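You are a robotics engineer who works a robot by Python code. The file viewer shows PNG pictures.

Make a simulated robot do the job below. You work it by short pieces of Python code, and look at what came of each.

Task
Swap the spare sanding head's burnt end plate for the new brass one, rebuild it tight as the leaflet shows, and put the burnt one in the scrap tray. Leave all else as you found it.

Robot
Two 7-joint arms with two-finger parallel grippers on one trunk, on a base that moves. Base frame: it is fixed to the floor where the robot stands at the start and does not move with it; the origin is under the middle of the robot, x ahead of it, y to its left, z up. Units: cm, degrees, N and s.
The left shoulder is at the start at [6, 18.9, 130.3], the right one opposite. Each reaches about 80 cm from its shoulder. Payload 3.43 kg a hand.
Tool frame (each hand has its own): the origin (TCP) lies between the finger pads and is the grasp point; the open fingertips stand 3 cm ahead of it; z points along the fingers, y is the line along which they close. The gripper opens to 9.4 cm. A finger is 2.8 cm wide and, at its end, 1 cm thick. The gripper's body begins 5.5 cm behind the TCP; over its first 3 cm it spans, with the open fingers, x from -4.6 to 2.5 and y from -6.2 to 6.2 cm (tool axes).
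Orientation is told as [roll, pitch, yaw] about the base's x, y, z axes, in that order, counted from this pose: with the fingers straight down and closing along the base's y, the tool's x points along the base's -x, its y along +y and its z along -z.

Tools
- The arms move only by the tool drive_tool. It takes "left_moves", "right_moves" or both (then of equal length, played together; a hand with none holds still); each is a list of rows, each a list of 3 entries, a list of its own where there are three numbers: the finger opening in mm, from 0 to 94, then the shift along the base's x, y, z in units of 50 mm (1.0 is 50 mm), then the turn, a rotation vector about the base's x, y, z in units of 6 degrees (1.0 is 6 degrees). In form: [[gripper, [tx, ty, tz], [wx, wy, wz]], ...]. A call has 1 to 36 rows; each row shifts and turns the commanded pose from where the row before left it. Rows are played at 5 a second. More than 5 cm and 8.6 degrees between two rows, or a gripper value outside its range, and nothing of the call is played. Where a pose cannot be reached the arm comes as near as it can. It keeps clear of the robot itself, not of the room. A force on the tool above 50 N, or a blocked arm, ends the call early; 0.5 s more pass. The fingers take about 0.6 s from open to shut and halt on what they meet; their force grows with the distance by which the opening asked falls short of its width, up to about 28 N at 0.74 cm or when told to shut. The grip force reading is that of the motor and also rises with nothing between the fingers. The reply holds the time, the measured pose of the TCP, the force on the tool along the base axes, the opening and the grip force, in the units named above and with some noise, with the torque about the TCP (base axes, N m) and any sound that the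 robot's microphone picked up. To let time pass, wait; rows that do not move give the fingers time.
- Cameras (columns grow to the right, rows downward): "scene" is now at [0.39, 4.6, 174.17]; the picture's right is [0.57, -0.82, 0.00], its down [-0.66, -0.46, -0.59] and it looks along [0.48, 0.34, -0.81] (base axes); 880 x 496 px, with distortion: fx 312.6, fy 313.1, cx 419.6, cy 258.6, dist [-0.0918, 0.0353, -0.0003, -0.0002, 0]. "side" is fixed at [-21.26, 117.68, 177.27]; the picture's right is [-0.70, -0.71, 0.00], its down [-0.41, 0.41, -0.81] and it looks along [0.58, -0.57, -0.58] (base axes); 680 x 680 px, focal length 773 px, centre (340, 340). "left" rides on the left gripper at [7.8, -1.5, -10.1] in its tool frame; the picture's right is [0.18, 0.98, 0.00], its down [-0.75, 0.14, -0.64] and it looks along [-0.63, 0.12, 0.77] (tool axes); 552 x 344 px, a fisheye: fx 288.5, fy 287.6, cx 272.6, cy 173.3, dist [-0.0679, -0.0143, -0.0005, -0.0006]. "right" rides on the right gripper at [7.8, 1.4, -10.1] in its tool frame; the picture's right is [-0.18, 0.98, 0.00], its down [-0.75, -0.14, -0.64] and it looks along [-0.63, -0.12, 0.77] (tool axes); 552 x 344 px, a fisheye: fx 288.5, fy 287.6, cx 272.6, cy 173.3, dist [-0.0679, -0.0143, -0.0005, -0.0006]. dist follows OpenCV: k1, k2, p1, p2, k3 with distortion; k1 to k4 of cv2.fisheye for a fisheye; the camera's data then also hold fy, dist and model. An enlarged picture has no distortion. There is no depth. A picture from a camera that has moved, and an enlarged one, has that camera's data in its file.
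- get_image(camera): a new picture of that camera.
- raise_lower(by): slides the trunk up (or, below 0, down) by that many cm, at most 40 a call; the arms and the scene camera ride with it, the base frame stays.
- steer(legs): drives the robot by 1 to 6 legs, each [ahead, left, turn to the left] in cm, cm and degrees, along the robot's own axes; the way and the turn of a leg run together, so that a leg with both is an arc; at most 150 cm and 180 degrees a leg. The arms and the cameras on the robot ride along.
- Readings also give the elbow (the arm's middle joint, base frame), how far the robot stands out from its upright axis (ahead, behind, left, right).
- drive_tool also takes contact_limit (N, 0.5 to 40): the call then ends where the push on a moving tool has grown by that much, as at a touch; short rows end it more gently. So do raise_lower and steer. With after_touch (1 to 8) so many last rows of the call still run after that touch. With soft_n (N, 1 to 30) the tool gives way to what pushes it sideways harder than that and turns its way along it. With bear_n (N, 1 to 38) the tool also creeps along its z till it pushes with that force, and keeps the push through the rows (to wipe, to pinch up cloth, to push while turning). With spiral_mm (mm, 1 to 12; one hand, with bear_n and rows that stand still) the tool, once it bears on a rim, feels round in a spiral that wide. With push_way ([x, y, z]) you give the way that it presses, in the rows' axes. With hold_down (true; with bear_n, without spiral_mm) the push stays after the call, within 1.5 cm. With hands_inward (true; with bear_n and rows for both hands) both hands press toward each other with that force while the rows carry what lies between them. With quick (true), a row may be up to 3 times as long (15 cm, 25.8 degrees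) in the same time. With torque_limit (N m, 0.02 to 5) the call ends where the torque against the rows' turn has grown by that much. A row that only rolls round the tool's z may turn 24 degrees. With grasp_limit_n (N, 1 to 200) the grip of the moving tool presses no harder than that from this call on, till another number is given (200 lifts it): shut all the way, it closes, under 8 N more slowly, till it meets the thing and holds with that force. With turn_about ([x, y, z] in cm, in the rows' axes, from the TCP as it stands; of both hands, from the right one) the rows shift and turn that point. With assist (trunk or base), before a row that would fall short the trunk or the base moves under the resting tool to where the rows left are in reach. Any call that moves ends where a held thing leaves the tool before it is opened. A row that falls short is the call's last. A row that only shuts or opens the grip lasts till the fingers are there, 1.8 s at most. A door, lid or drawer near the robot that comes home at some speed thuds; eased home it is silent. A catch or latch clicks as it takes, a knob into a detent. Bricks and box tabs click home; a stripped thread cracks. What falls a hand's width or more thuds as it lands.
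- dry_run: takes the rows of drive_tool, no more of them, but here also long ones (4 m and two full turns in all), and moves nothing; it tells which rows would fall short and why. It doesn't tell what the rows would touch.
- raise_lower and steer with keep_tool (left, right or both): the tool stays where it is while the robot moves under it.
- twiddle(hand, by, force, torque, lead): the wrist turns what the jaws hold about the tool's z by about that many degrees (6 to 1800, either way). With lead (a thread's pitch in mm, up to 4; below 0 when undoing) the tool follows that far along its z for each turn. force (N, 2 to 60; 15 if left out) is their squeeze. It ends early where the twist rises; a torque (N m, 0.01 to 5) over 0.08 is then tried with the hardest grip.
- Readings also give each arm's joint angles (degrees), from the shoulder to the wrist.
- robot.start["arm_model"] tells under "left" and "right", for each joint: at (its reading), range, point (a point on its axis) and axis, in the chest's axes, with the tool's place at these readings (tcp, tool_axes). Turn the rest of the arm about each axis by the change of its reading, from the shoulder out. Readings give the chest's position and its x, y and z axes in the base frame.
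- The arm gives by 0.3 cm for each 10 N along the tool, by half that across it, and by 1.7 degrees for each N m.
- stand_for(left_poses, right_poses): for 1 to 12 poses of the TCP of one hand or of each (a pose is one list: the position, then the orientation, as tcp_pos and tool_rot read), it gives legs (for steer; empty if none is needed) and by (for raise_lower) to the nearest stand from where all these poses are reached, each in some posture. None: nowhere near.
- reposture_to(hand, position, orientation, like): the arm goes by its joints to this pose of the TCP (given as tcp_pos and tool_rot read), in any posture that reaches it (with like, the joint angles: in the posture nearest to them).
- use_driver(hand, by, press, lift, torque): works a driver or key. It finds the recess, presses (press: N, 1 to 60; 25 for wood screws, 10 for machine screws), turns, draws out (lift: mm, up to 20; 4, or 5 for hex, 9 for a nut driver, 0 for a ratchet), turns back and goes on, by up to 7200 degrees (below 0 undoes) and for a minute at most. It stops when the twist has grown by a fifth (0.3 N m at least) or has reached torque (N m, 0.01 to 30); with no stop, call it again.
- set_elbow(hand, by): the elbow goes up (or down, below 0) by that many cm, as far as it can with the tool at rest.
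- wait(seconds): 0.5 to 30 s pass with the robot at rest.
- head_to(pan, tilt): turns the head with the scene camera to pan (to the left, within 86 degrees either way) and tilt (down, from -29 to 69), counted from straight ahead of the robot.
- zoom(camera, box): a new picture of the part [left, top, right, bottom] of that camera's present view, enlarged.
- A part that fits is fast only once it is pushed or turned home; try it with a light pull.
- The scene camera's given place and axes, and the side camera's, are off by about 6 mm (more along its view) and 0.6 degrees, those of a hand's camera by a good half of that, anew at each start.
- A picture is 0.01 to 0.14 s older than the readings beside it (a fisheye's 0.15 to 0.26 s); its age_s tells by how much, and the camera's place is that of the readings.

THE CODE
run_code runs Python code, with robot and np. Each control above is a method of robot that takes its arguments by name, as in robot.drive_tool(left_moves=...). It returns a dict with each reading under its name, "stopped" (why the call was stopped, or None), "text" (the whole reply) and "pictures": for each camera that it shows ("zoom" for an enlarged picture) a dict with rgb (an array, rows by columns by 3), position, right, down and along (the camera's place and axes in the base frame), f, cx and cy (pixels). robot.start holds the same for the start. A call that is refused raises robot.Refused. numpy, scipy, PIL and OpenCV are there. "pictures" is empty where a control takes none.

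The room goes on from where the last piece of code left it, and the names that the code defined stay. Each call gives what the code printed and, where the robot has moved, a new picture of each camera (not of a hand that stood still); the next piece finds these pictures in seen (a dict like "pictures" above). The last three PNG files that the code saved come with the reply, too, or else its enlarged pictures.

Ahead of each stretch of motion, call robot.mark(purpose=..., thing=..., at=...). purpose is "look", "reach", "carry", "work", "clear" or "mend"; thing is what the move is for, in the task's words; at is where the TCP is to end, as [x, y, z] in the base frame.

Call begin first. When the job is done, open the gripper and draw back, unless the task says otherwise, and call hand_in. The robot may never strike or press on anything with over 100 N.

Request:
begin()

```text
The code runs in /workdir/runs/start0.
clock: 0.0
left_tcp_pos: [25.56, 38.6, 118.11]
left_tool_rot: [-0.1, -0.1, 0.0]
left_ft_force: [0.2, 0.6, -1.4]
left_moment: [0.01, -0.02, 0.01]
left_grip_width: 9.38
left_finger_force: 0.0
left_joint angles: [45.3, 2.6, 19.6, 124.6, 0.0, 33.2, -45.3]
left_elbow: [13.04, 25.78, 159.63]
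right_tcp_pos: [28.41, 3.75, 114.01]
right_tool_rot: [-0.1, -0.1, 0.0]
right_ft_force: [0.2, -0.3, 0.5]
right_moment: [0.0, -0.01, 0.01]
right_grip_width: 9.39
right_finger_force: 0.1
right_joint angles: [-45.2, 15.3, 19.0, 117.9, 0.0, 27.9, 45.2]
right_elbow: [17.65, -7.59, 156.86]
trunk travel left (down, up): [-87.5, 11.5]
robot x, y, heading: [-0.01, 0.14, -0.1]
stands out: [33.9, 23.0, 44.9, 28.0]
chest position: [0.09, 0.21, 130.32]
chest axes: [[1.0, 0.0, -0.0006], [0.0, 1.0, -0.0012], [0.0006, 0.0012, 1.0]]
head pan, tilt: [35.0, 53.9]
at 0 s; pictures: scene, right, left, side
```

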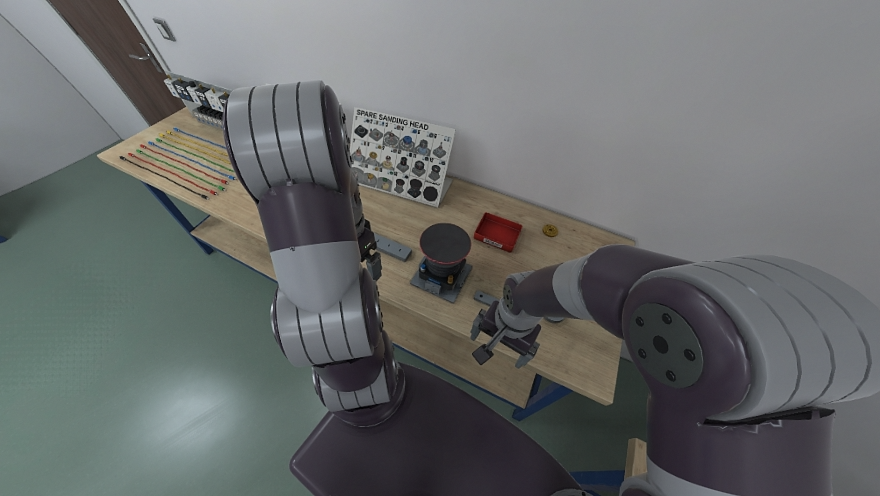

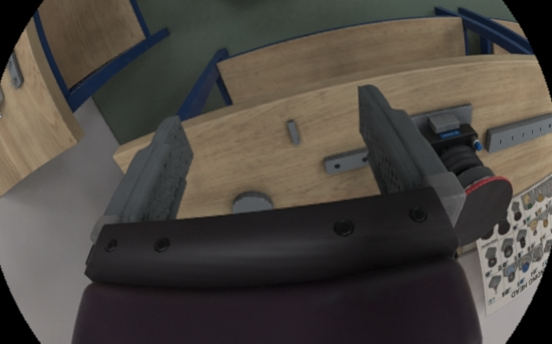

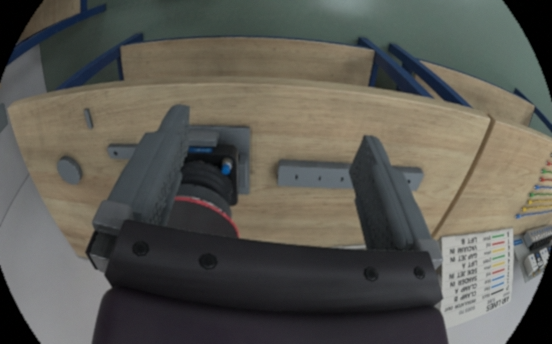

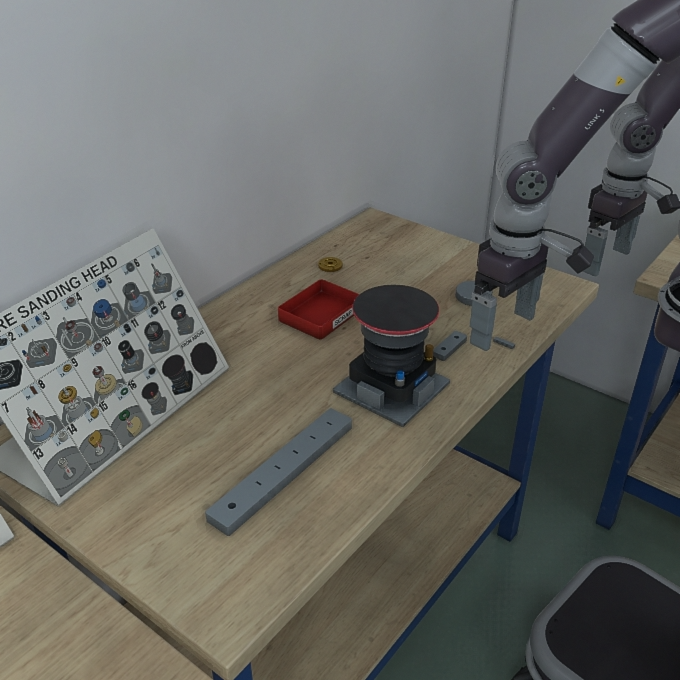

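```python
print(robot.start.keys())
from PIL import Image
def save(p,name):
    Image.fromarray(p['rgb']).save(name)
r=robot.zoom(camera='scene',box=[340,95,470,215]); save(r['pictures']['zoom'],'a.png'); print(r['text'])
r=robot.zoom(camera='side',box=[0,220,240,510]); save(r['pictures']['zoom'],'b.png')
r=robot.zoom(camera='side',box=[310,240,530,440]); save(r['pictures']['zoom'],'c.png')
print({k:v for k,v in r['pictures']['zoom'].items() if k!='rgb'}, r['pictures']['zoom']['rgb'].shape)
```

```text
dict_keys(['stopped', 'text', 'clock', 'left_tcp_pos', 'left_tool_rot', 'left_ft_force', 'left_moment', 'left_grip_width', 'left_finger_force', 'left_joint angles', 'left_elbow', 'right_tcp_pos', 'right_tool_rot', 'right_ft_force', 'right_moment', 'right_grip_width', 'right_finger_force', 'right_joint angles', 'right_elbow', 'trunk travel left (down, up)', 'robot x, y, heading', 'stands out', 'chest position', 'chest axes', 'head pan, tilt', 'pictures', 'arm_model'])
4.00 times; it has an f, cx and cy of its own
{'position': array([-21.26, 117.68, 177.27]), 'right': array([-0.7025, -0.7117,  0.    ]), 'down': array([-0.4138,  0.4084, -0.8137]), 'along': array([ 0.5791, -0.5716, -0.5814]), 'f': 2388.3, 'cx': 92.7, 'cy': 340.0, 'age_s': 0.046} (680, 680, 3)
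at 0 s; pictures: a.png, b.png, c.png
```

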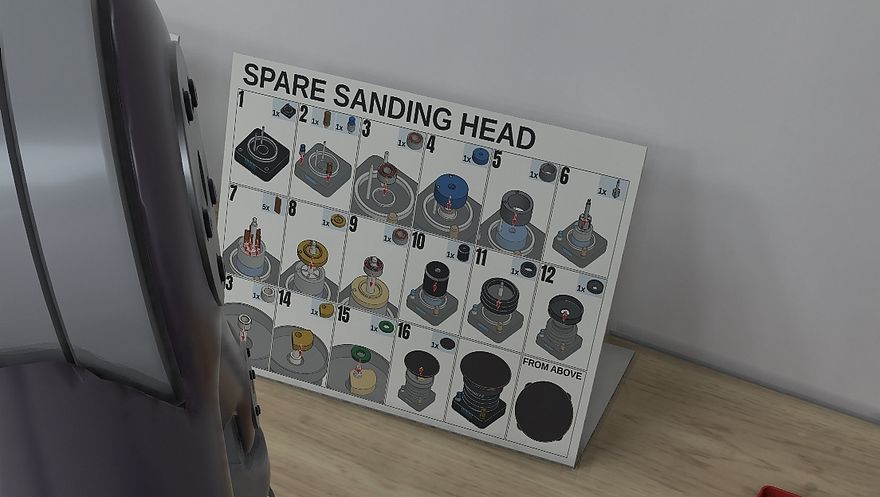

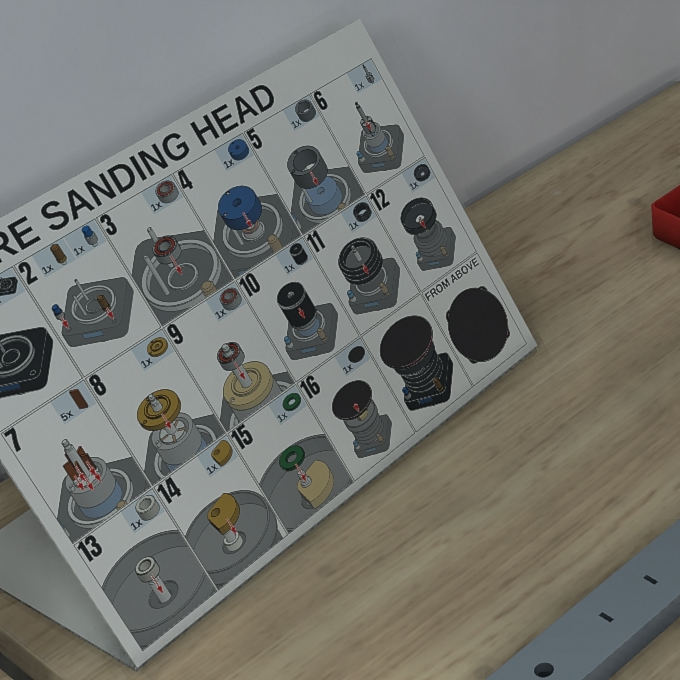

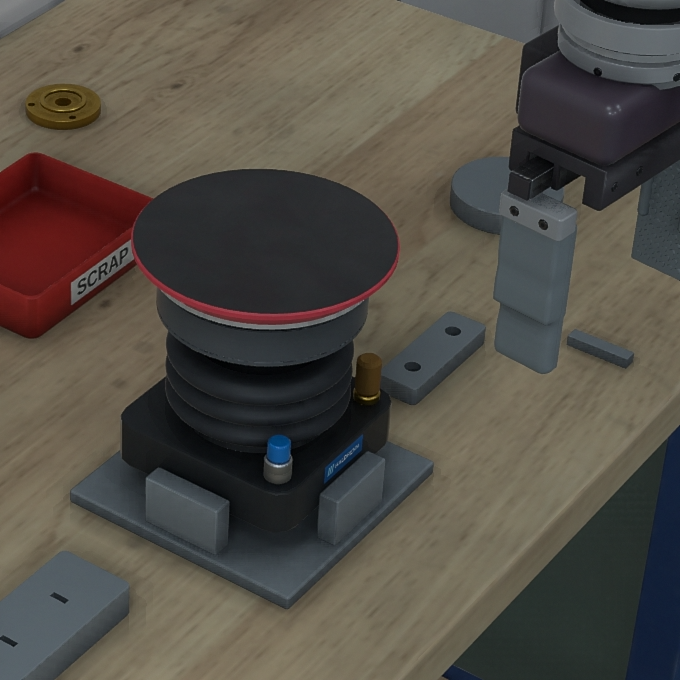

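```python
def Z(cam,box,name):
    r=robot.zoom(camera=cam,box=box); p=r['pictures']['zoom']; save(p,name); print(r['text'][:80]); return p
Z('side',[20,370,130,500],'a.png')
Z('side',[90,330,200,450],'b.png')
Z('side',[50,250,170,370],'c.png')
```

```text
5.23 times; it has an f, cx and cy of its own
5.67 times; it has an f, cx and cy of its own
5.67 times; it has an f, cx and cy of its own
at 0 s; pictures: a.png, b.png, c.png
```

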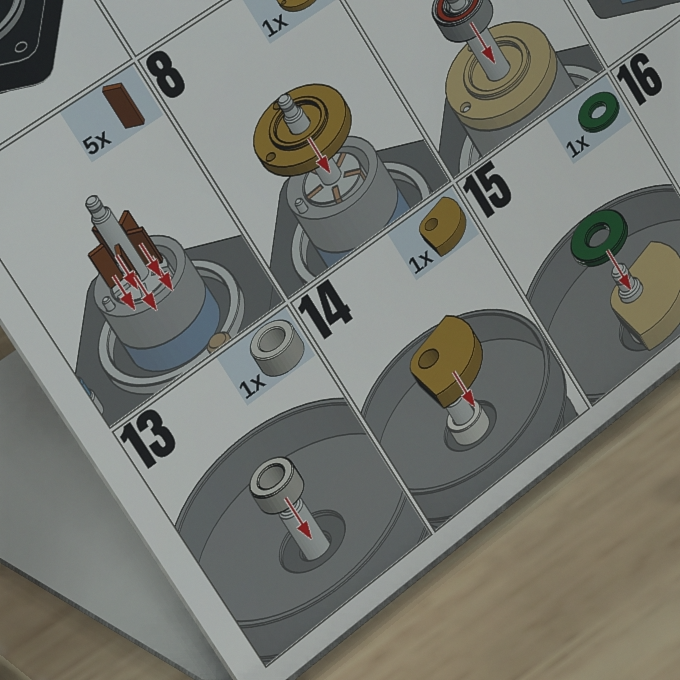

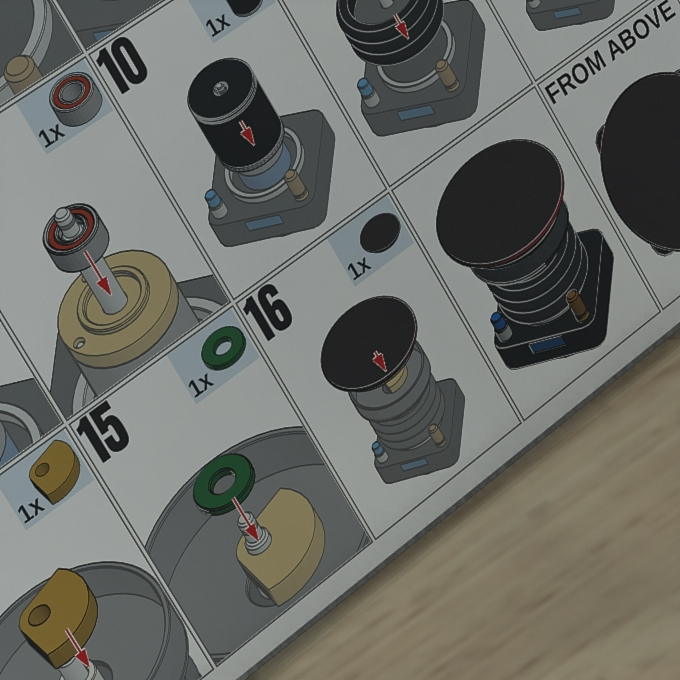

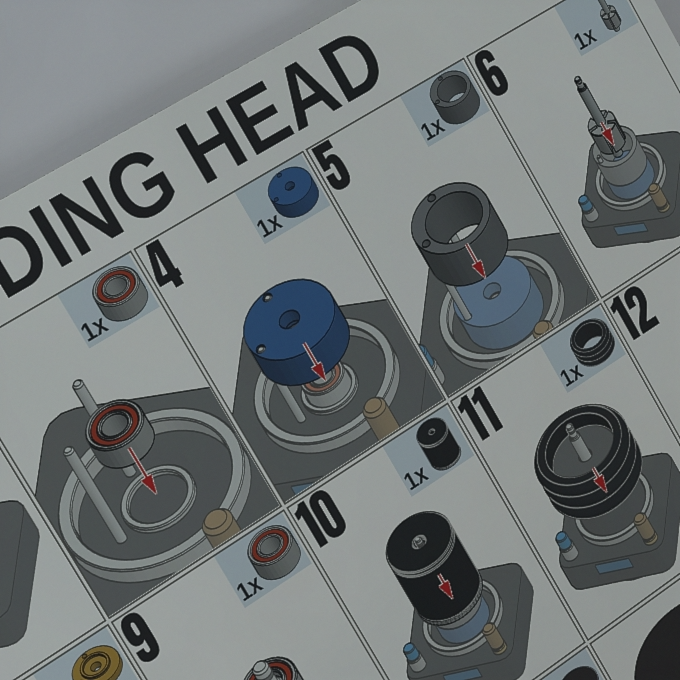

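```python
Z('scene',[345,140,420,195],'a.png')
Z('scene',[385,140,460,205],'b.png')
Z('scene',[350,105,460,165],'c.png')
```

```text
8.77 times; it has an f, cx and cy of its own
7.48 times; it has an f, cx and cy of its own
7.81 times; it has an f, cx and cy of its own
at 0 s; pictures: a.png, b.png, c.png
```

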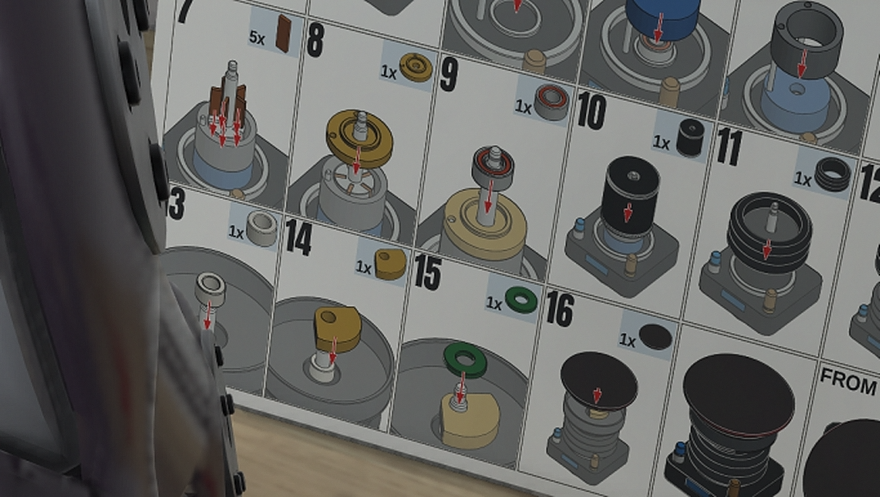

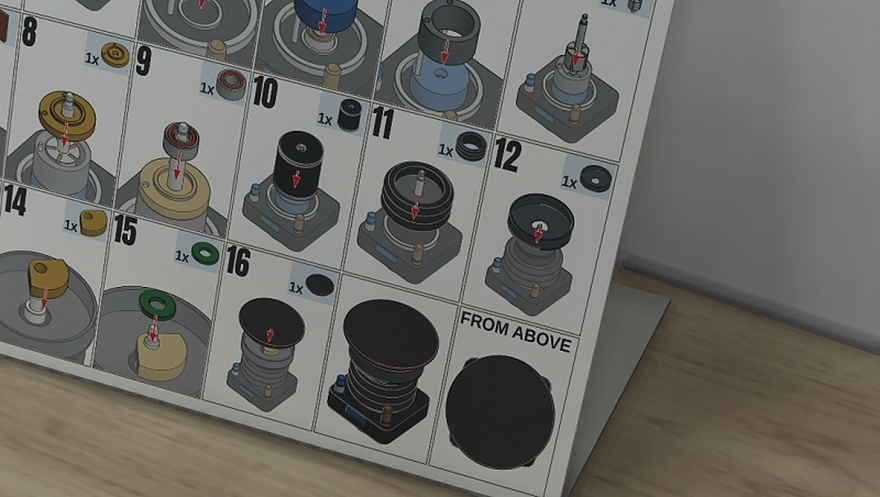

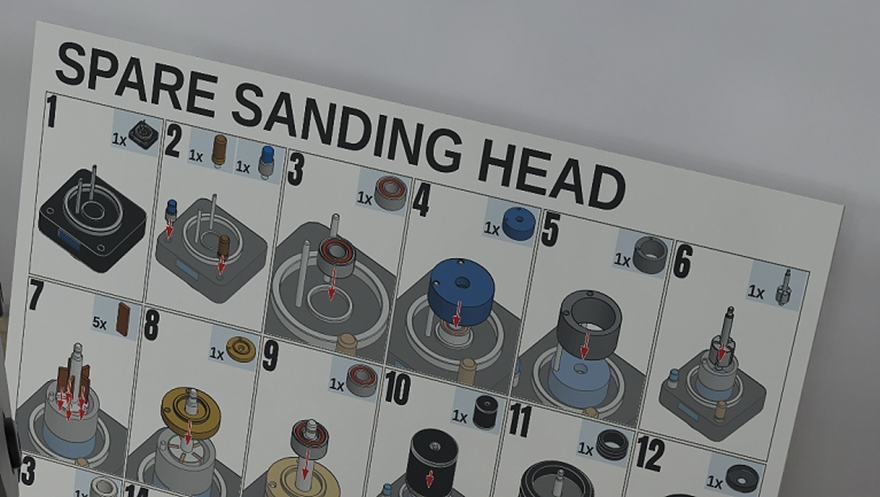

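```python
S1=Z('scene',[400,205,500,310],'a.png')
S2=Z('scene',[460,195,640,400],'b.png')
S3=Z('side',[290,235,370,315],'c.png')
print(robot.start['arm_model'])
for k,p in robot.start['pictures'].items(): print(k,{a:b for a,b in p.items() if a!='rgb'})
```

```text
4.70 times; it has an f, cx and cy of its own
2.31 times; it has an f, cx and cy of its own
8.50 times; it has an f, cx and cy of its own
{'left': {'at': [45.27, 2.63, 19.58, 124.63, 0.0, 33.16, -45.28], 'range': [[-129.0, 129.0], [-18.0, 155.0], [-26.0, 95.0], [2.0, 147.0], [-164.0, 164.0], [-115.0, 55.0], [-172.0, 172.0]], 'point': [[5.92, 18.74, -9.93], [5.92, 18.73, 0.07], [6.42, 19.23, 15.93], [12.89, 25.76, 29.32], [18.27, 31.19, 23.98], [25.36, 38.36, 8.6], [25.37, 38.37, 1.6]], 'axis': [[-0.0006, -0.0012, 1.0], [-0.7105, 0.7037, 0.0004], [-0.7105, 0.7037, 0.0004], [-0.7105, 0.7037, 0.0004], [-0.3855, -0.3896, 0.8365], [-0.7105, 0.7037, 0.0003], [-0.0006, -0.0011, 1.0]], 'slides': [False, False, False, False, False, False, False], 'tcp': [25.37, 38.38, -11.9], 'tool_axes': [[-1.0, 0.0002, -0.0006], [0.0002, 1.0, 0.0011], [0.0006, 0.0011, -1.0]]}, 'right': {'at': [-45.19, 15.27, 18.96, 117.9, -0.01, 27.87, 45.2], 'range': [[-129.0, 129.0], [-18.0, 155.0], [-26.0, 95.0], [2.0, 147.0], [-164.0, 164.0], [-115.0, 55.0], [-172.0, 172.0]], 'point': [[5.92, -19.02, -9.98], [5.92, -19.03, 0.02], [8.85, -16.08, 15.34], [17.16, -7.73, 26.53], [22.17, -2.68, 20.51], [28.24, 3.44, 4.26], [28.25, 3.45, -2.74]], 'axis': [[0.0006, 0.0012, -1.0], [-0.7095, 0.7047, 0.0004], [-0.7095, 0.7047, 0.0004], [-0.7095, 0.7047, 0.0004], [0.33, 0.3327, -0.8834], [-0.7095, 0.7047, 0.0003], [0.0006, 0.0011, -1.0]], 'slides': [False, False, False, False, False, False, False], 'tcp': [28.26, 3.47, -16.23], 'tool_axes': [[-1.0, 0.0, -0.0006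], [0.0, 1.0, 0.0011], [0.0006, 0.0011, -1.0]]}}
scene {'position': array([  0.39,   4.6 , 174.17]), 'right': array([ 5.736e-01, -8.191e-01,  6.000e-04]), 'down': array([-0.6626, -0.4644, -0.5876]), 'along': array([ 0.4816,  0.3367, -0.8092]), 'f': 312.6, 'cx': 419.6, 'cy': 258.6, 'fy': 313.1, 'dist': array([-0.0918,  0.0353, -0.0003, -0.0002,  0.    ]), 'model': 'radial', 'age_s': 0.024}
right {'position': array([ 20.72,   4.95, 123.9 ]), 'right': array([1.836e-01, 9.830e-01, 4.000e-04]), 'down': array([ 0.7541, -0.1411,  0.6415]), 'along': array([ 0.6306, -0.1175, -0.7672]), 'f': 288.5, 'cx': 272.6, 'cy': 173.3, 'fy': 287.6, 'dist': array([-0.0679, -0.0143, -0.0005, -0.0006]), 'model': 'fisheye', 'age_s': 0.169}
left {'position': array([ 17.76,  37.27, 128.38]), 'right': array([-1.835e-01,  9.830e-01,  2.000e-04]), 'down': array([0.7542, 0.1407, 0.6413]), 'along': array([ 0.6304,  0.1178, -0.7672]), 'f': 288.5, 'cx': 272.6, 'cy': 173.3, 'fy': 287.6, 'dist': array([-0.0679, -0.0143, -0.0005, -0.0006]), 'model': 'fisheye', 'age_s': 0.24}
side {'position': array([-21.26, 117.68, 177.27]), 'right': array([-0.7025, -0.7117,  0.    ]), 'down': array([-0.4138,  0.4084, -0.8137]), 'along': array([ 0.5791, -0.5716, -0.5814]), 'f': 772.7, 'cx': 340.0, 'cy': 340.0, 'age_s': 0.046}
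at 0 s; pictures: a.png, b.png, c.png
```

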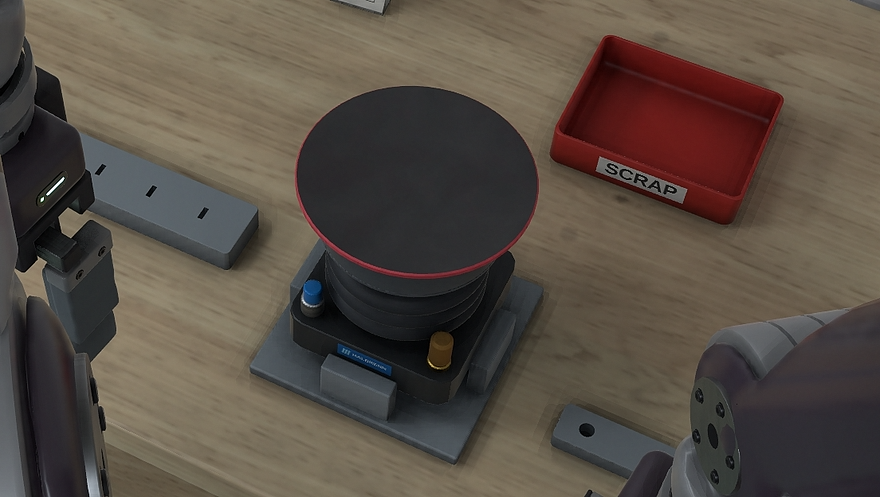

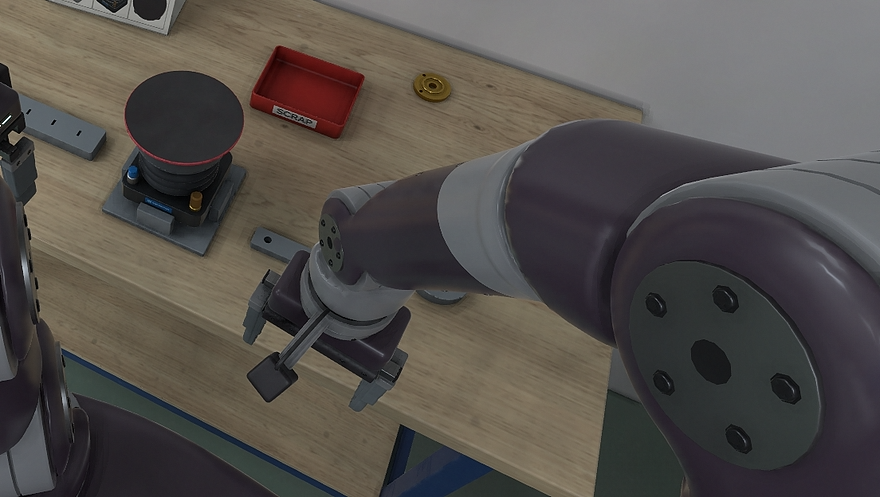

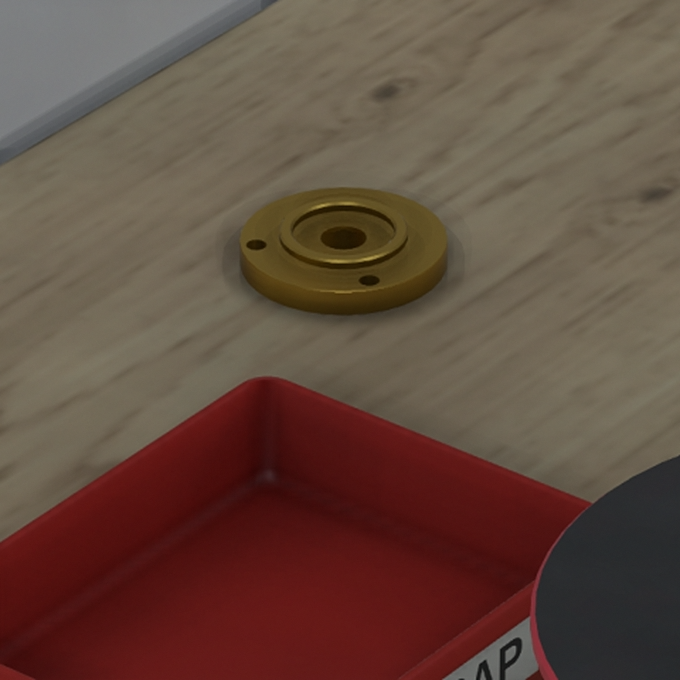

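```python
import cv2
from scipy.optimize import least_squares
from scipy.spatial.transform import Rotation as Rot
def ray(p,u,v):
    fx=p['f']; fy=p.get('fy',fx)
    K=np.array([[fx,0,p['cx']],[0,fy,p['cy']],[0,0,1.]])
    pt=np.array([[[u,v]]],float)
    m=p.get('model')
    if m=='fisheye': x,y=cv2.fisheye.undistortPoints(pt,K,np.array(p['dist'],float))[0,0]
    elif m=='radial': x,y=cv2.undistortPoints(pt,K,np.array(p['dist'],float))[0,0]
    else: x,y=(u-p['cx'])/fx,(v-p['cy'])/fy
    d=x*np.array(p['right'])+y*np.array(p['down'])+np.array(p['along'])
    return np.array(p['position'],float),d/np.linalg.norm(d)
def proj(p,X):
    X=np.atleast_2d(np.array(X,float))-np.array(p['position'])
    c=np.stack([X@p['right'],X@p['down'],X@p['along']],1)
    fx=p['f']; fy=p.get('fy',fx)
    K=np.array([[fx,0,p['cx']],[0,fy,p['cy']],[0,0,1.]])
    m=p.get('model')
    if m=='fisheye': return cv2.fisheye.projectPoints(c[:,None,:],np.zeros(3),np.zeros(3),K,np.array(p['dist'],float))[0][:,0]
    if m=='radial': return cv2.projectPoints(c,np.zeros(3),np.zeros(3),K,np.array(p['dist'],float))[0][:,0]
    return np.stack([fx*c[:,0]/c[:,2]+p['cx'],fy*c[:,1]/c[:,2]+p['cy']],1)
def onz(p,u,v,z):
    o,d=ray(p,u,v); return o+d*(z-o[2])/d[2]
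def tri(*obs):
    A=np.zeros((3,3));b=np.zeros(3);R=[]
    for p,u,v in obs:
        o,d=ray(p,u,v);M=np.eye(3)-np.outer(d,d);A+=M;b+=M@o;R.append((o,M))
    X=np.linalg.solve(A,b)
    return np.round(X,2),[round(float(np.linalg.norm(M@(X-o))),2) for o,M in R]
C1=Z('side',[310,240,530,440],'d.png')
L1=Z('left',[150,100,290,250],'a.png')
R1=Z('right',[400,90,540,250],'b.png')
L2=Z('left',[260,130,440,220],'c.png')
```

```text
3.09 times; it has an f, cx and cy of its own
3.29 times; it has an f, cx and cy of its own
1.47 times; it has an f, cx and cy of its own
2.61 times; it has an f, cx and cy of its own
at 0 s; pictures: a.png, b.png, c.png
```

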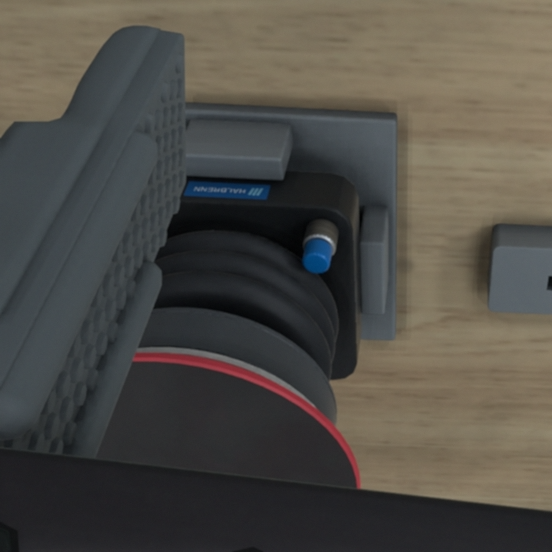

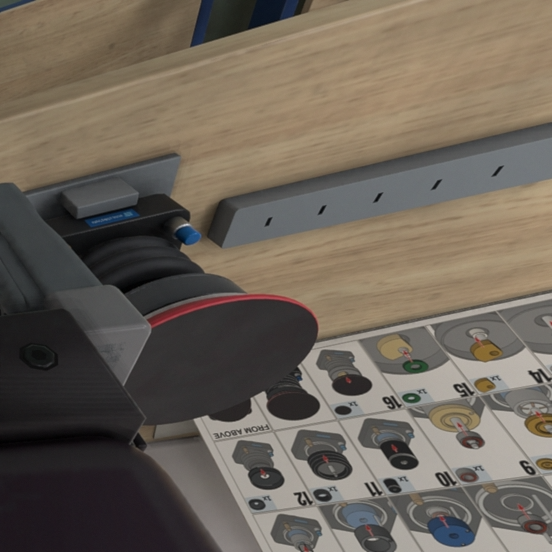

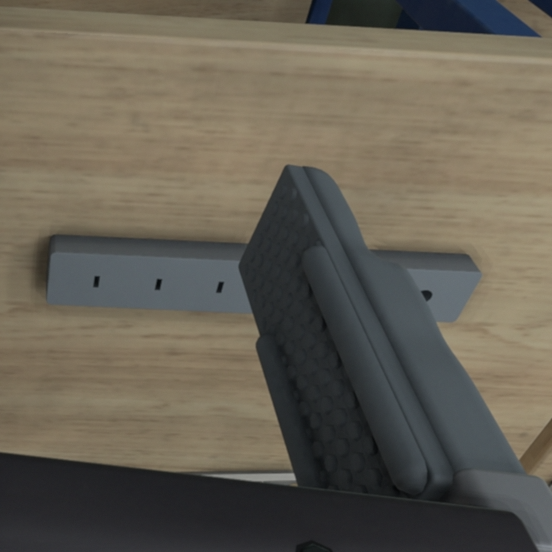

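```python
print('blue',tri((S1,312,287),(C1,279,441),(L1,316,262),(R1,192,237)))
print('corner',tri((S1,250,368),(C1,288,597),(L1,396,117),(R1,179,156)))
print('slot1',tri((S1,203,213),(C1,59,597),(L2,96,282),(R1,269,221)))
print('slot2',tri((S1,151,191),(C1,8,640),(L2,158,285),(R1,322,210)))
print('slot1 hands',tri((L2,96,282),(R1,269,221)), tri((S1,203,213),(C1,59,597)))
print('blue hands',tri((L1,316,262),(R1,192,237)), tri((S1,312,287),(C1,279,441)))
print('corner2',tri((S1,455,459),(C1,433,464)))
print('brassfit',tri((S1,441,337),(C1,369,359)))
print('plate',tri((S2,433,85),(S3,344,237)))
print('hole',tri((S1,587,430),(C1,413,367)))
print('tray',tri((S1,609,37),(C1,-60,245)) )
print('tray c',tri((S1,782,95),(S3,265,378)) )
print('tray c',tri((S1,552,135),(C1,33,296)) )
```

```text
blue (array([47.03, 35.24, 93.55]), [0.5, 0.49, 0.21, 0.65])
corner (array([43.39, 37.95, 85.69]), [0.49, 0.56, 0.17, 0.6])
slot1 (array([51.64, 48.23, 87.12]), [0.5, 0.39, 0.21, 0.53])
slot2 (array([51.09, 52.69, 87.14]), [0.53, 0.36, 0.2, 0.49])
slot1 hands (array([52.07, 48.39, 86.48]), [0.28, 0.28]) (array([51.3 , 48.45, 87.7 ]), [0.27, 0.27])
blue hands (array([47.4 , 35.23, 92.91]), [0.35, 0.35]) (array([46.74, 35.52, 94.19]), [0.29, 0.29])
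corner2 (array([45.17, 22.7 , 86.31]), [0.25, 0.25])
brassfit (array([47.96, 26.32, 94.63]), [0.23, 0.23])
plate (array([92.61,  8.23, 86.41]), [0.25, 0.25])
hole (array([51.89, 16.42, 86.89]), [0.26, 0.26])
tray (array([81.28, 31.23, 90.09]), [0.55, 0.55])
tray c (array([85.58, 17.87, 89.  ]), [0.22, 0.22])
tray c (array([72.02, 30.6 , 89.12]), [0.53, 0.53])
at 0 s; pictures: none, as the robot has not moved
```

```python
Z('side',[125,370,185,430],'a.png')
Z('side',[75,410,140,475],'b.png')
Z('side',[105,330,165,390],'c.png')
def circ(c,r,n=360):
    t=np.linspace(0,2*np.pi,n,endpoint=False)
    return np.stack([c[0]+r*np.cos(t),c[1]+r*np.sin(t),np.full(n,c[2])],1)
def fitcirc(obs,x0,fixz=None,fixr=None):
    def res(x):
        z=x[2] if fixz is None else fixz; r=x[3] if fixr is None else fixr
        out=[]
        for p,pts in obs:
            for u,v in pts:
                X=onz(p,u,v,z); out.append(np.hypot(X[0]-x[0],X[1]-x[1])-r)
        return np.array(out)
    s=least_squares(res,x0); x=s.x.copy()
    if fixz is not None:x[2]=fixz
    if fixr is not None:x[3]=fixr
    return np.round(x,2),round(float(np.sqrt(np.mean(s.fun**2))),3)
padS=[(296,175),(400,86),(538,185),(430,274),(330,243),(490,106),(510,240),(330,112)]
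padC=[(133,235),(260,169),(398,245),(270,314),(180,294),(360,291),(180,183),(350,190)]
padR=[(318,330),(270,295),(200,300),(152,325),(200,415),(290,376)]
padL=[(140,360),(200,365),(280,394),(340,445),(356,485)]
print(fitcirc([(S1,padS),(C1,padC),(R1,padR),(L1,padL)],[52,30,101,6]))
print(fitcirc([(S1,padS),(C1,padC)],[52,30,101,6]))
print(fitcirc([(R1,padR),(L1,padL)],[52,30,101,6]))
```

```text
11.33 times; it has an f, cx and cy of its own
10.46 times; it has an f, cx and cy of its own
11.33 times; it has an f, cx and cy of its own
(array([ 52.37,  30.89, 102.91,   7.54]), 0.573)
(array([ 52.01,  31.34, 103.61,   7.44]), 0.288)
(array([ 52.45,  30.62, 102.68,   7.66]), 0.505)
at 0 s; pictures: a.png, b.png, c.png
```

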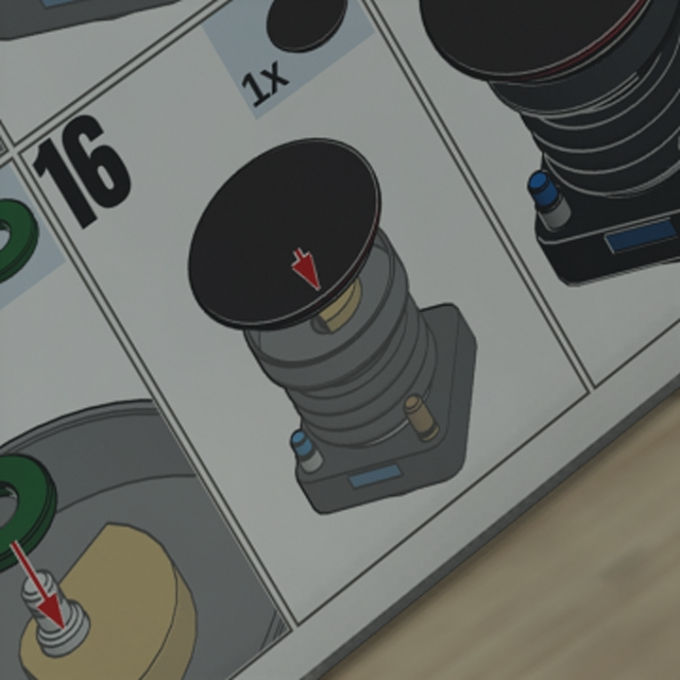

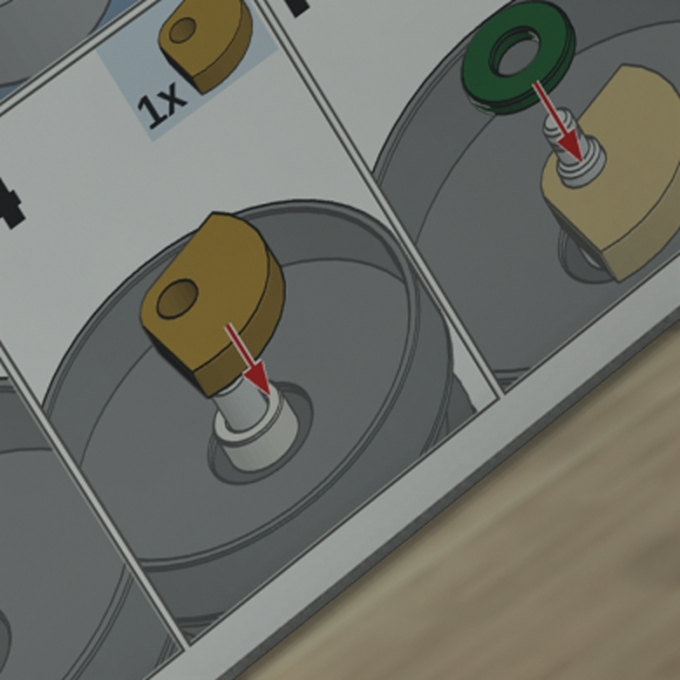

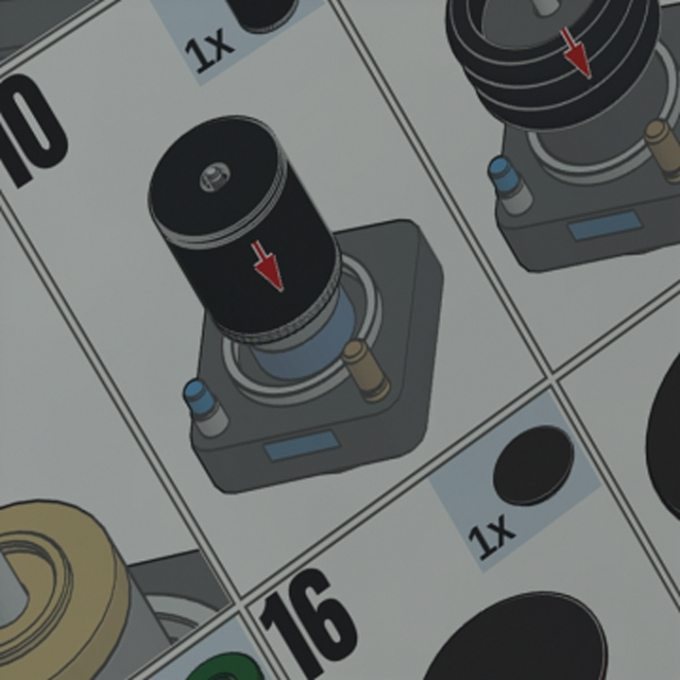

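```python
C2=Z('side',[340,275,454,389],'a.png')
R2=Z('right',[440,150,520,245],'b.png')
L3=Z('left',[165,165,245,245],'c.png')
```

```text
5.96 times; it has an f, cx and cy of its own
2.68 times; it has an f, cx and cy of its own
6.15 times; it has an f, cx and cy of its own
at 0 s; pictures: a.png, b.png, c.png
```

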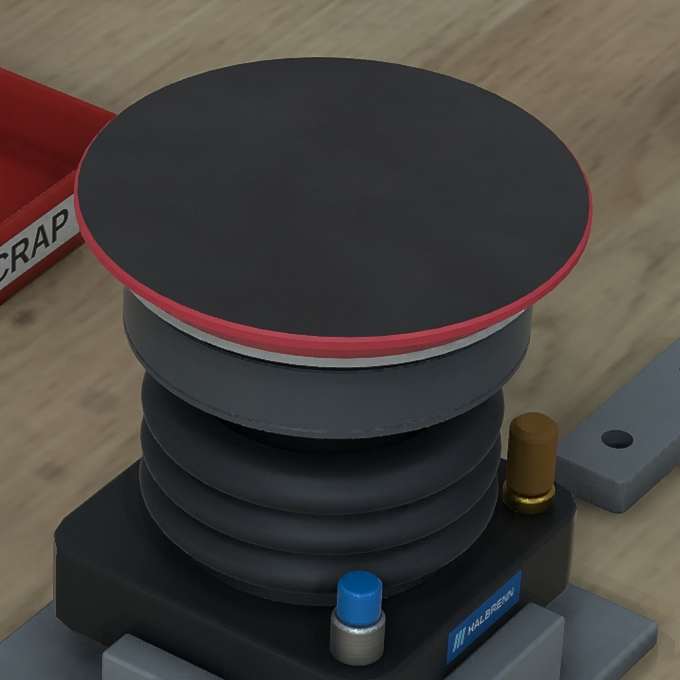

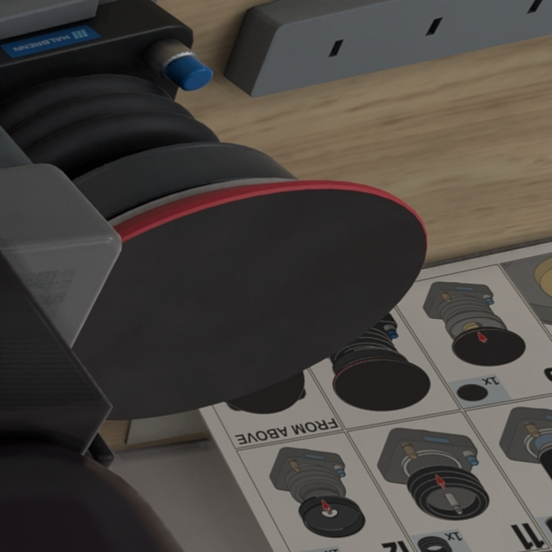

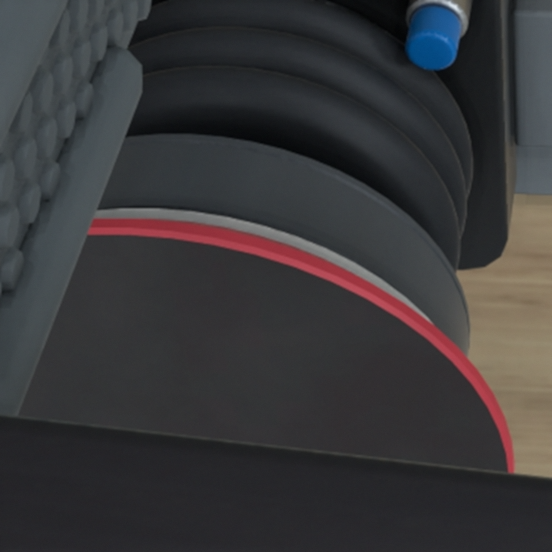

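```python
P0=robot.start['pictures']; sc=P0['scene']; sd=P0['side']; lf=P0['left']; rt=P0['right']
ZT=85.2
print('front right corner',tri((sc,612,402),(sd,598,286),(rt,113,153),(lf,6,103)))
print('back right corner',tri((sc,635,241),(sd,372,207)))
print('front left corner',tri((sd,228,668),(lf,491,116)))
for n,(p,u,v) in dict(puck=(rt,252,204),puckl=(lf,69,169),bar=(rt,293,131),barl=(lf,88,118),bars=(sd,504,342)).items(): print(n,np.round(onz(p,u,v,86),1))
for u,v in [(60,500),(229,368),(207,520),(228,533),(353,421)]: print(np.round(onz(sd,u,v,ZT),1))
print('other bench',tri((sc,630,440),(sd,633,285),(rt,83,135)))
print('shelf corner',tri((sd,522,484),(rt,219,64),(lf,121,43)))
for pitch in [0,-20,-35,-45,-60]:
    print(pitch, robot.stand_for(right_poses=[[92.6,8.2,88,0,pitch,0]])['text'])
Z('side',[470,480,680,680],'a.png')
Z('right',[200,100,380,230],'b.png')
Z('left',[30,90,150,200],'c.png')
```

```text
front right corner (array([ 43.05, -29.19,  85.38]), [0.7, 1.07, 1.1, 0.69])
back right corner (array([106.71, -20.82,  86.06]), [0.24, 0.24])
front left corner (array([28.56, 88.35, 85.2 ]), [0.34, 0.34])
puck [58.6 -6.1 86. ]
puckl [60.3 -4.9 86. ]
bar [44.1  3.8 86. ]
barl [45.2  5.2 86. ]
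bars [45.8  4.8 86. ]
[70.6 89.5 85.2]
[79.  49.2 85.2]
[50.8 75.4 85.2]
[46.5 74.7 85.2]
[51.1 43.  85.2]
other bench (array([ 37.73, -35.77,  84.73]), [0.41, 1.32, 1.01])
shelf corner (array([ 47.51, -19.12,  25.83]), [0.69, 0.42, 0.99])
0 legs: None
by: None
-20 legs: [[15.0, 0.0, 0.0], [0.0, 0.0, 90.0]]
by: -20.0
-35 legs: [[15.0, 0.0, 0.0], [0.0, 0.0, 90.0]]
by: -20.0
-45 legs: [[15.0, 0.0, 0.0], [0.0, 0.0, 90.0]]
by: -10.0
-60 legs: [[15.0, 22.5, 0.0], [0.0, 0.0, 15.0]]
by: -30.0
3.24 times; it has an f, cx and cy of its own
2.85 times; it has an f, cx and cy of its own
2.13 times; it has an f, cx and cy of its own
at 0 s; pictures: scene, side, a.png, b.png, c.png
```

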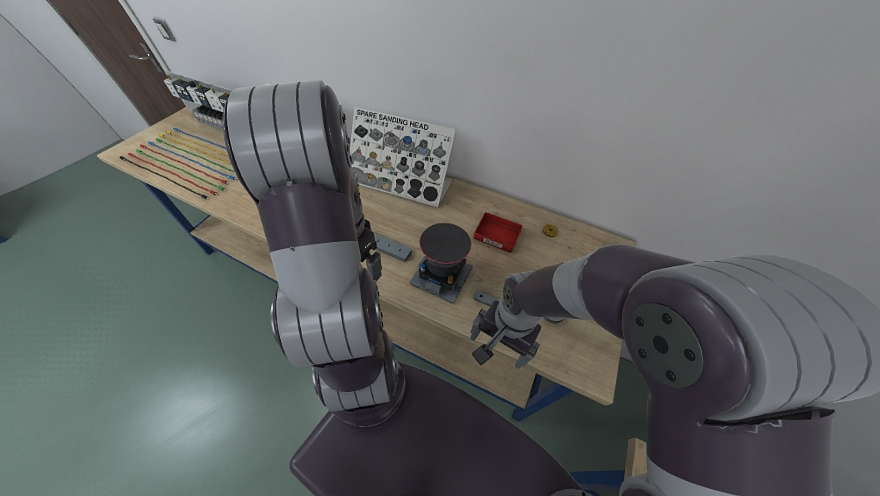

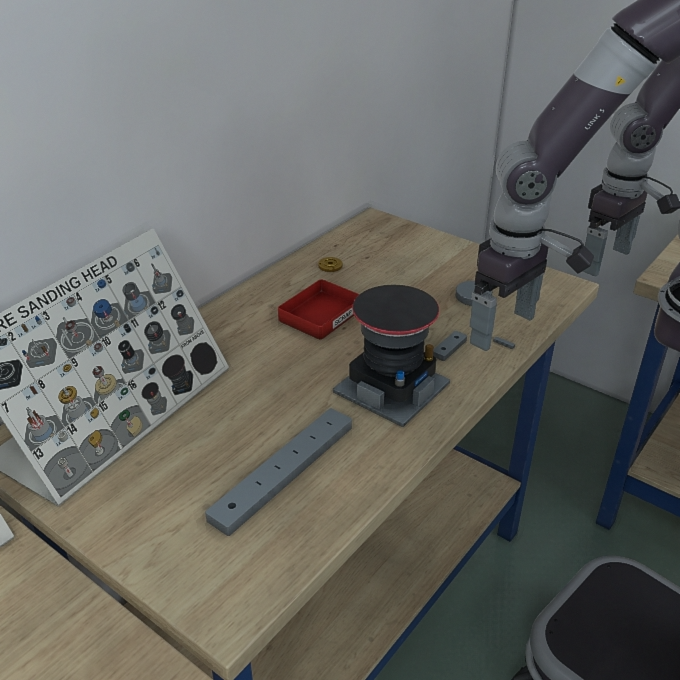

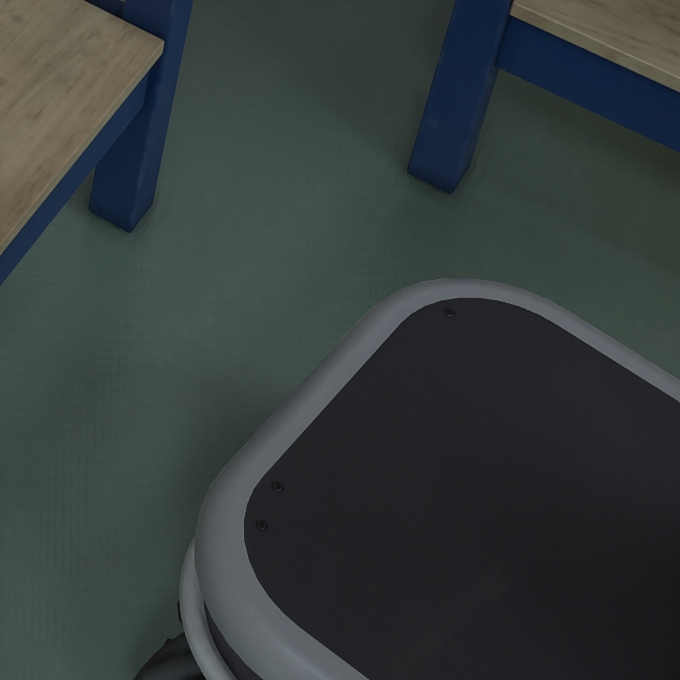

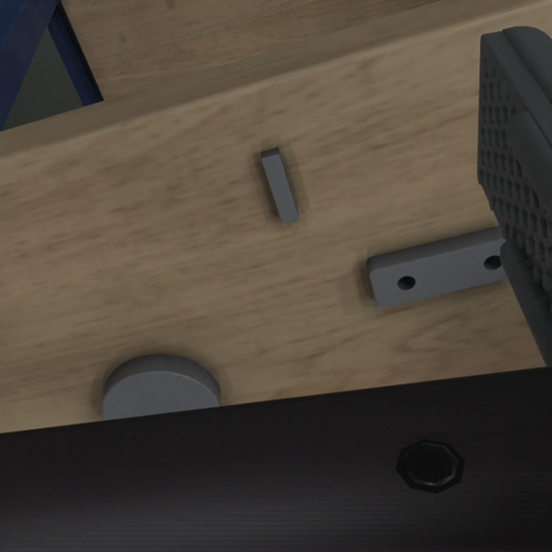

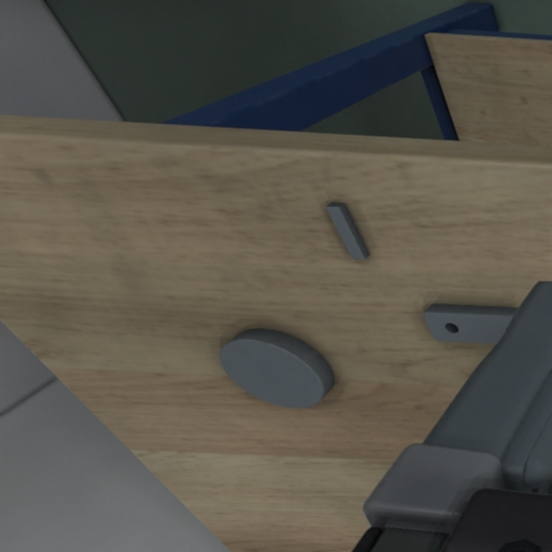

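```python
B=Z('side',[470,480,680,680],'d.png')
for h in [15,20,25,30,35,40]:
    print(h,[np.round(onz(B,u,v,h)[:2],1).tolist() for u,v in [(580,340),(680,402),(310,635),(368,680),(270,470),(400,322),(222,473),(370,312),(180,590)]])
F1=Z('side',[450,240,564,354],'a.png')
F2=Z('side',[570,175,680,285],'b.png')
F3=Z('scene',[460,295,550,375],'c.png')
```

```text
3.24 times; it has an f, cx and cy of its own
15 [[12.5, -25.6], [4.3, -25.7], [13.7, 11.1], [9.1, 11.2], [23.0, 1.7], [23.2, -17.1], [25.4, 4.4], [25.4, -16.3], [22.1, 14.7]]
20 [[11.4, -21.2], [3.5, -21.3], [12.6, 14.4], [8.1, 14.5], [21.7, 5.3], [21.9, -13.0], [24.0, 7.9], [24.0, -12.2], [20.8, 17.9]]
25 [[10.4, -16.8], [2.7, -16.9], [11.5, 17.7], [7.2, 17.8], [20.3, 8.8], [20.5, -8.8], [22.5, 11.4], [22.5, -8.1], [19.4, 21.1]]
30 [[9.3, -12.4], [2.0, -12.5], [10.5, 21.0], [6.3, 21.1], [18.9, 12.4], [19.1, -4.7], [21.1, 14.9], [21.1, -3.9], [18.1, 24.2]]
35 [[8.3, -8.0], [1.2, -8.1], [9.4, 24.3], [5.3, 24.3], [17.6, 16.0], [17.8, -0.5], [19.6, 18.4], [19.7, 0.2], [16.7, 27.4]]
40 [[7.3, -3.6], [0.4, -3.6], [8.3, 27.6], [4.4, 27.6], [16.2, 19.6], [16.4, 3.6], [18.2, 21.9], [18.2, 4.3], [15.4, 30.6]]
5.96 times; it has an f, cx and cy of its own
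6.18 times; it has an f, cx and cy of its own
5.99 times; it has an f, cx and cy of its own
at 0 s; pictures: a.png, b.png, c.png
```

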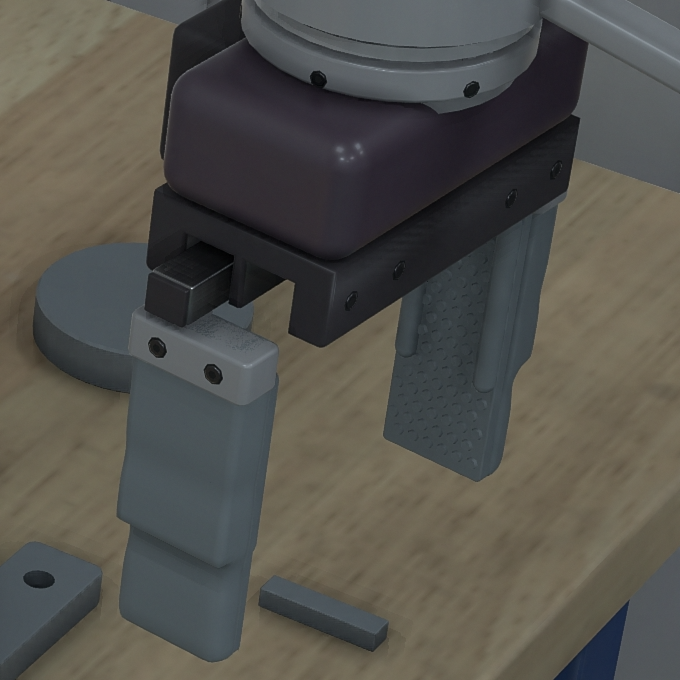

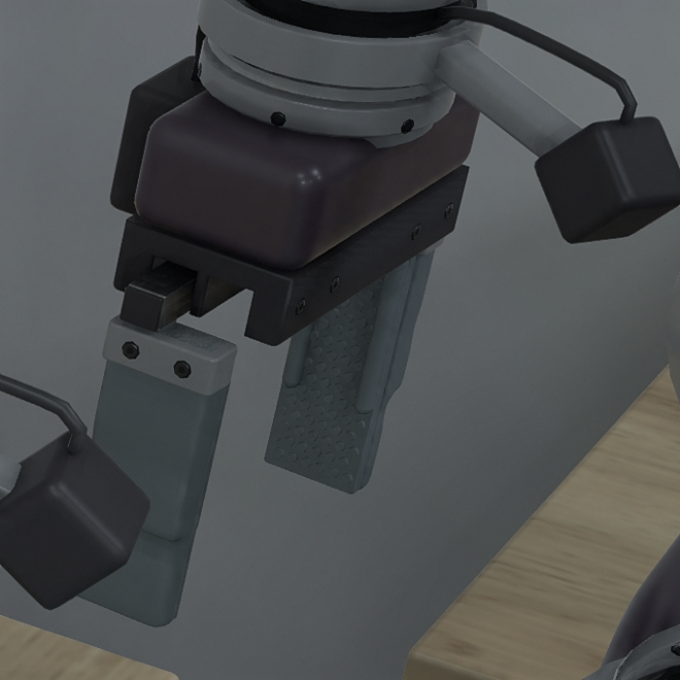

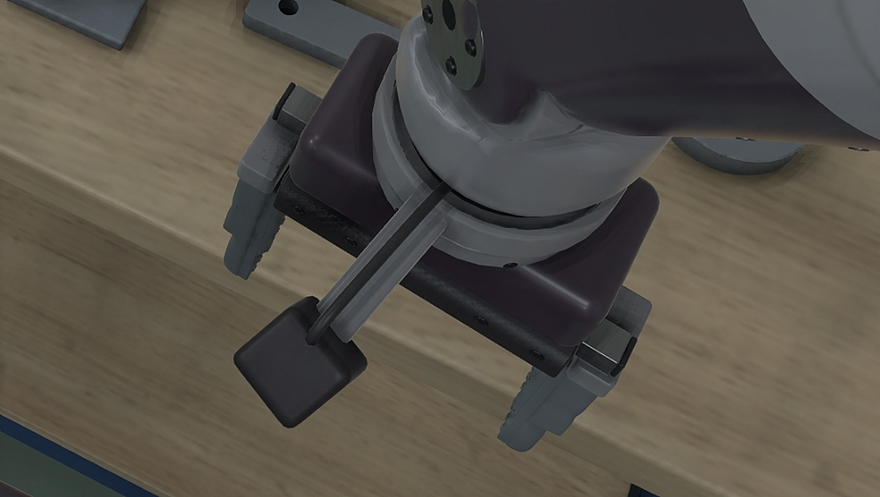

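```python
import pickle
R0=np.diag([-1.,1,-1])
def Rm(rpy): return Rot.from_euler('xyz',rpy,degrees=True).as_matrix()@R0
def rpy(R): return Rot.from_matrix(R@R0.T).as_euler('xyz',degrees=True)
ST=dict(robot.start)
def upd(r):
    for k,v in r.items():
        if k not in('pictures',): ST[k]=v
    return r
def show(r=None,h=('left','right')):
    if r is not None:
        upd(r); print('stopped:',r['stopped'],'t',r.get('clock'))
    for s in h: print(s,ST[s+'_tcp_pos'],ST[s+'_tool_rot'],'F',ST[s+'_ft_force'],'M',ST[s+'_moment'],'w',ST[s+'_grip_width'],ST[s+'_finger_force'])
robot.mark(purpose='reach',thing='sanding head',at=[37.9,30.7,114])
r=upd(robot.steer(legs=[[17.46,10.64,27.1]])); print(r['text'])
```

```text
clock: 2.3
left_tcp_pos: [19.34, 60.61, 118.08]
left_tool_rot: [-0.2, 0.1, 27.2]
left_ft_force: [0.1, -0.1, -0.3]
left_moment: [-0.04, 0.01, 0.0]
left_grip_width: 9.38
left_finger_force: 0.0
left_joint angles: [45.2, 2.7, 19.5, 124.5, 0.0, 33.3, -45.3]
left_elbow: [13.81, 43.15, 159.57]
right_tcp_pos: [37.85, 30.74, 113.96]
right_tool_rot: [-0.2, 0.1, 27.2]
right_ft_force: [0.8, -0.4, -0.4]
right_moment: [0.03, 0.02, 0.02]
right_grip_width: 9.39
right_finger_force: 0.0
right_joint angles: [-45.2, 15.4, 18.9, 117.8, 0.0, 28.1, 45.3]
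right_elbow: [32.89, 15.62, 156.9]
trunk travel left (down, up): [-87.5, 11.5]
robot x, y, heading: [14.46, 14.49, 27.4]
stands out: [34.0, 25.8, 45.0, 27.9]
chest position: [14.38, 14.73, 130.27]
chest axes: [[0.8893, 0.4573, -0.0016], [-0.4573, 0.8893, -0.0018], [0.0005, 0.0023, 1.0]]
head pan, tilt: [35.0, 53.9]
at 2 s; pictures: scene, right, left, side
```

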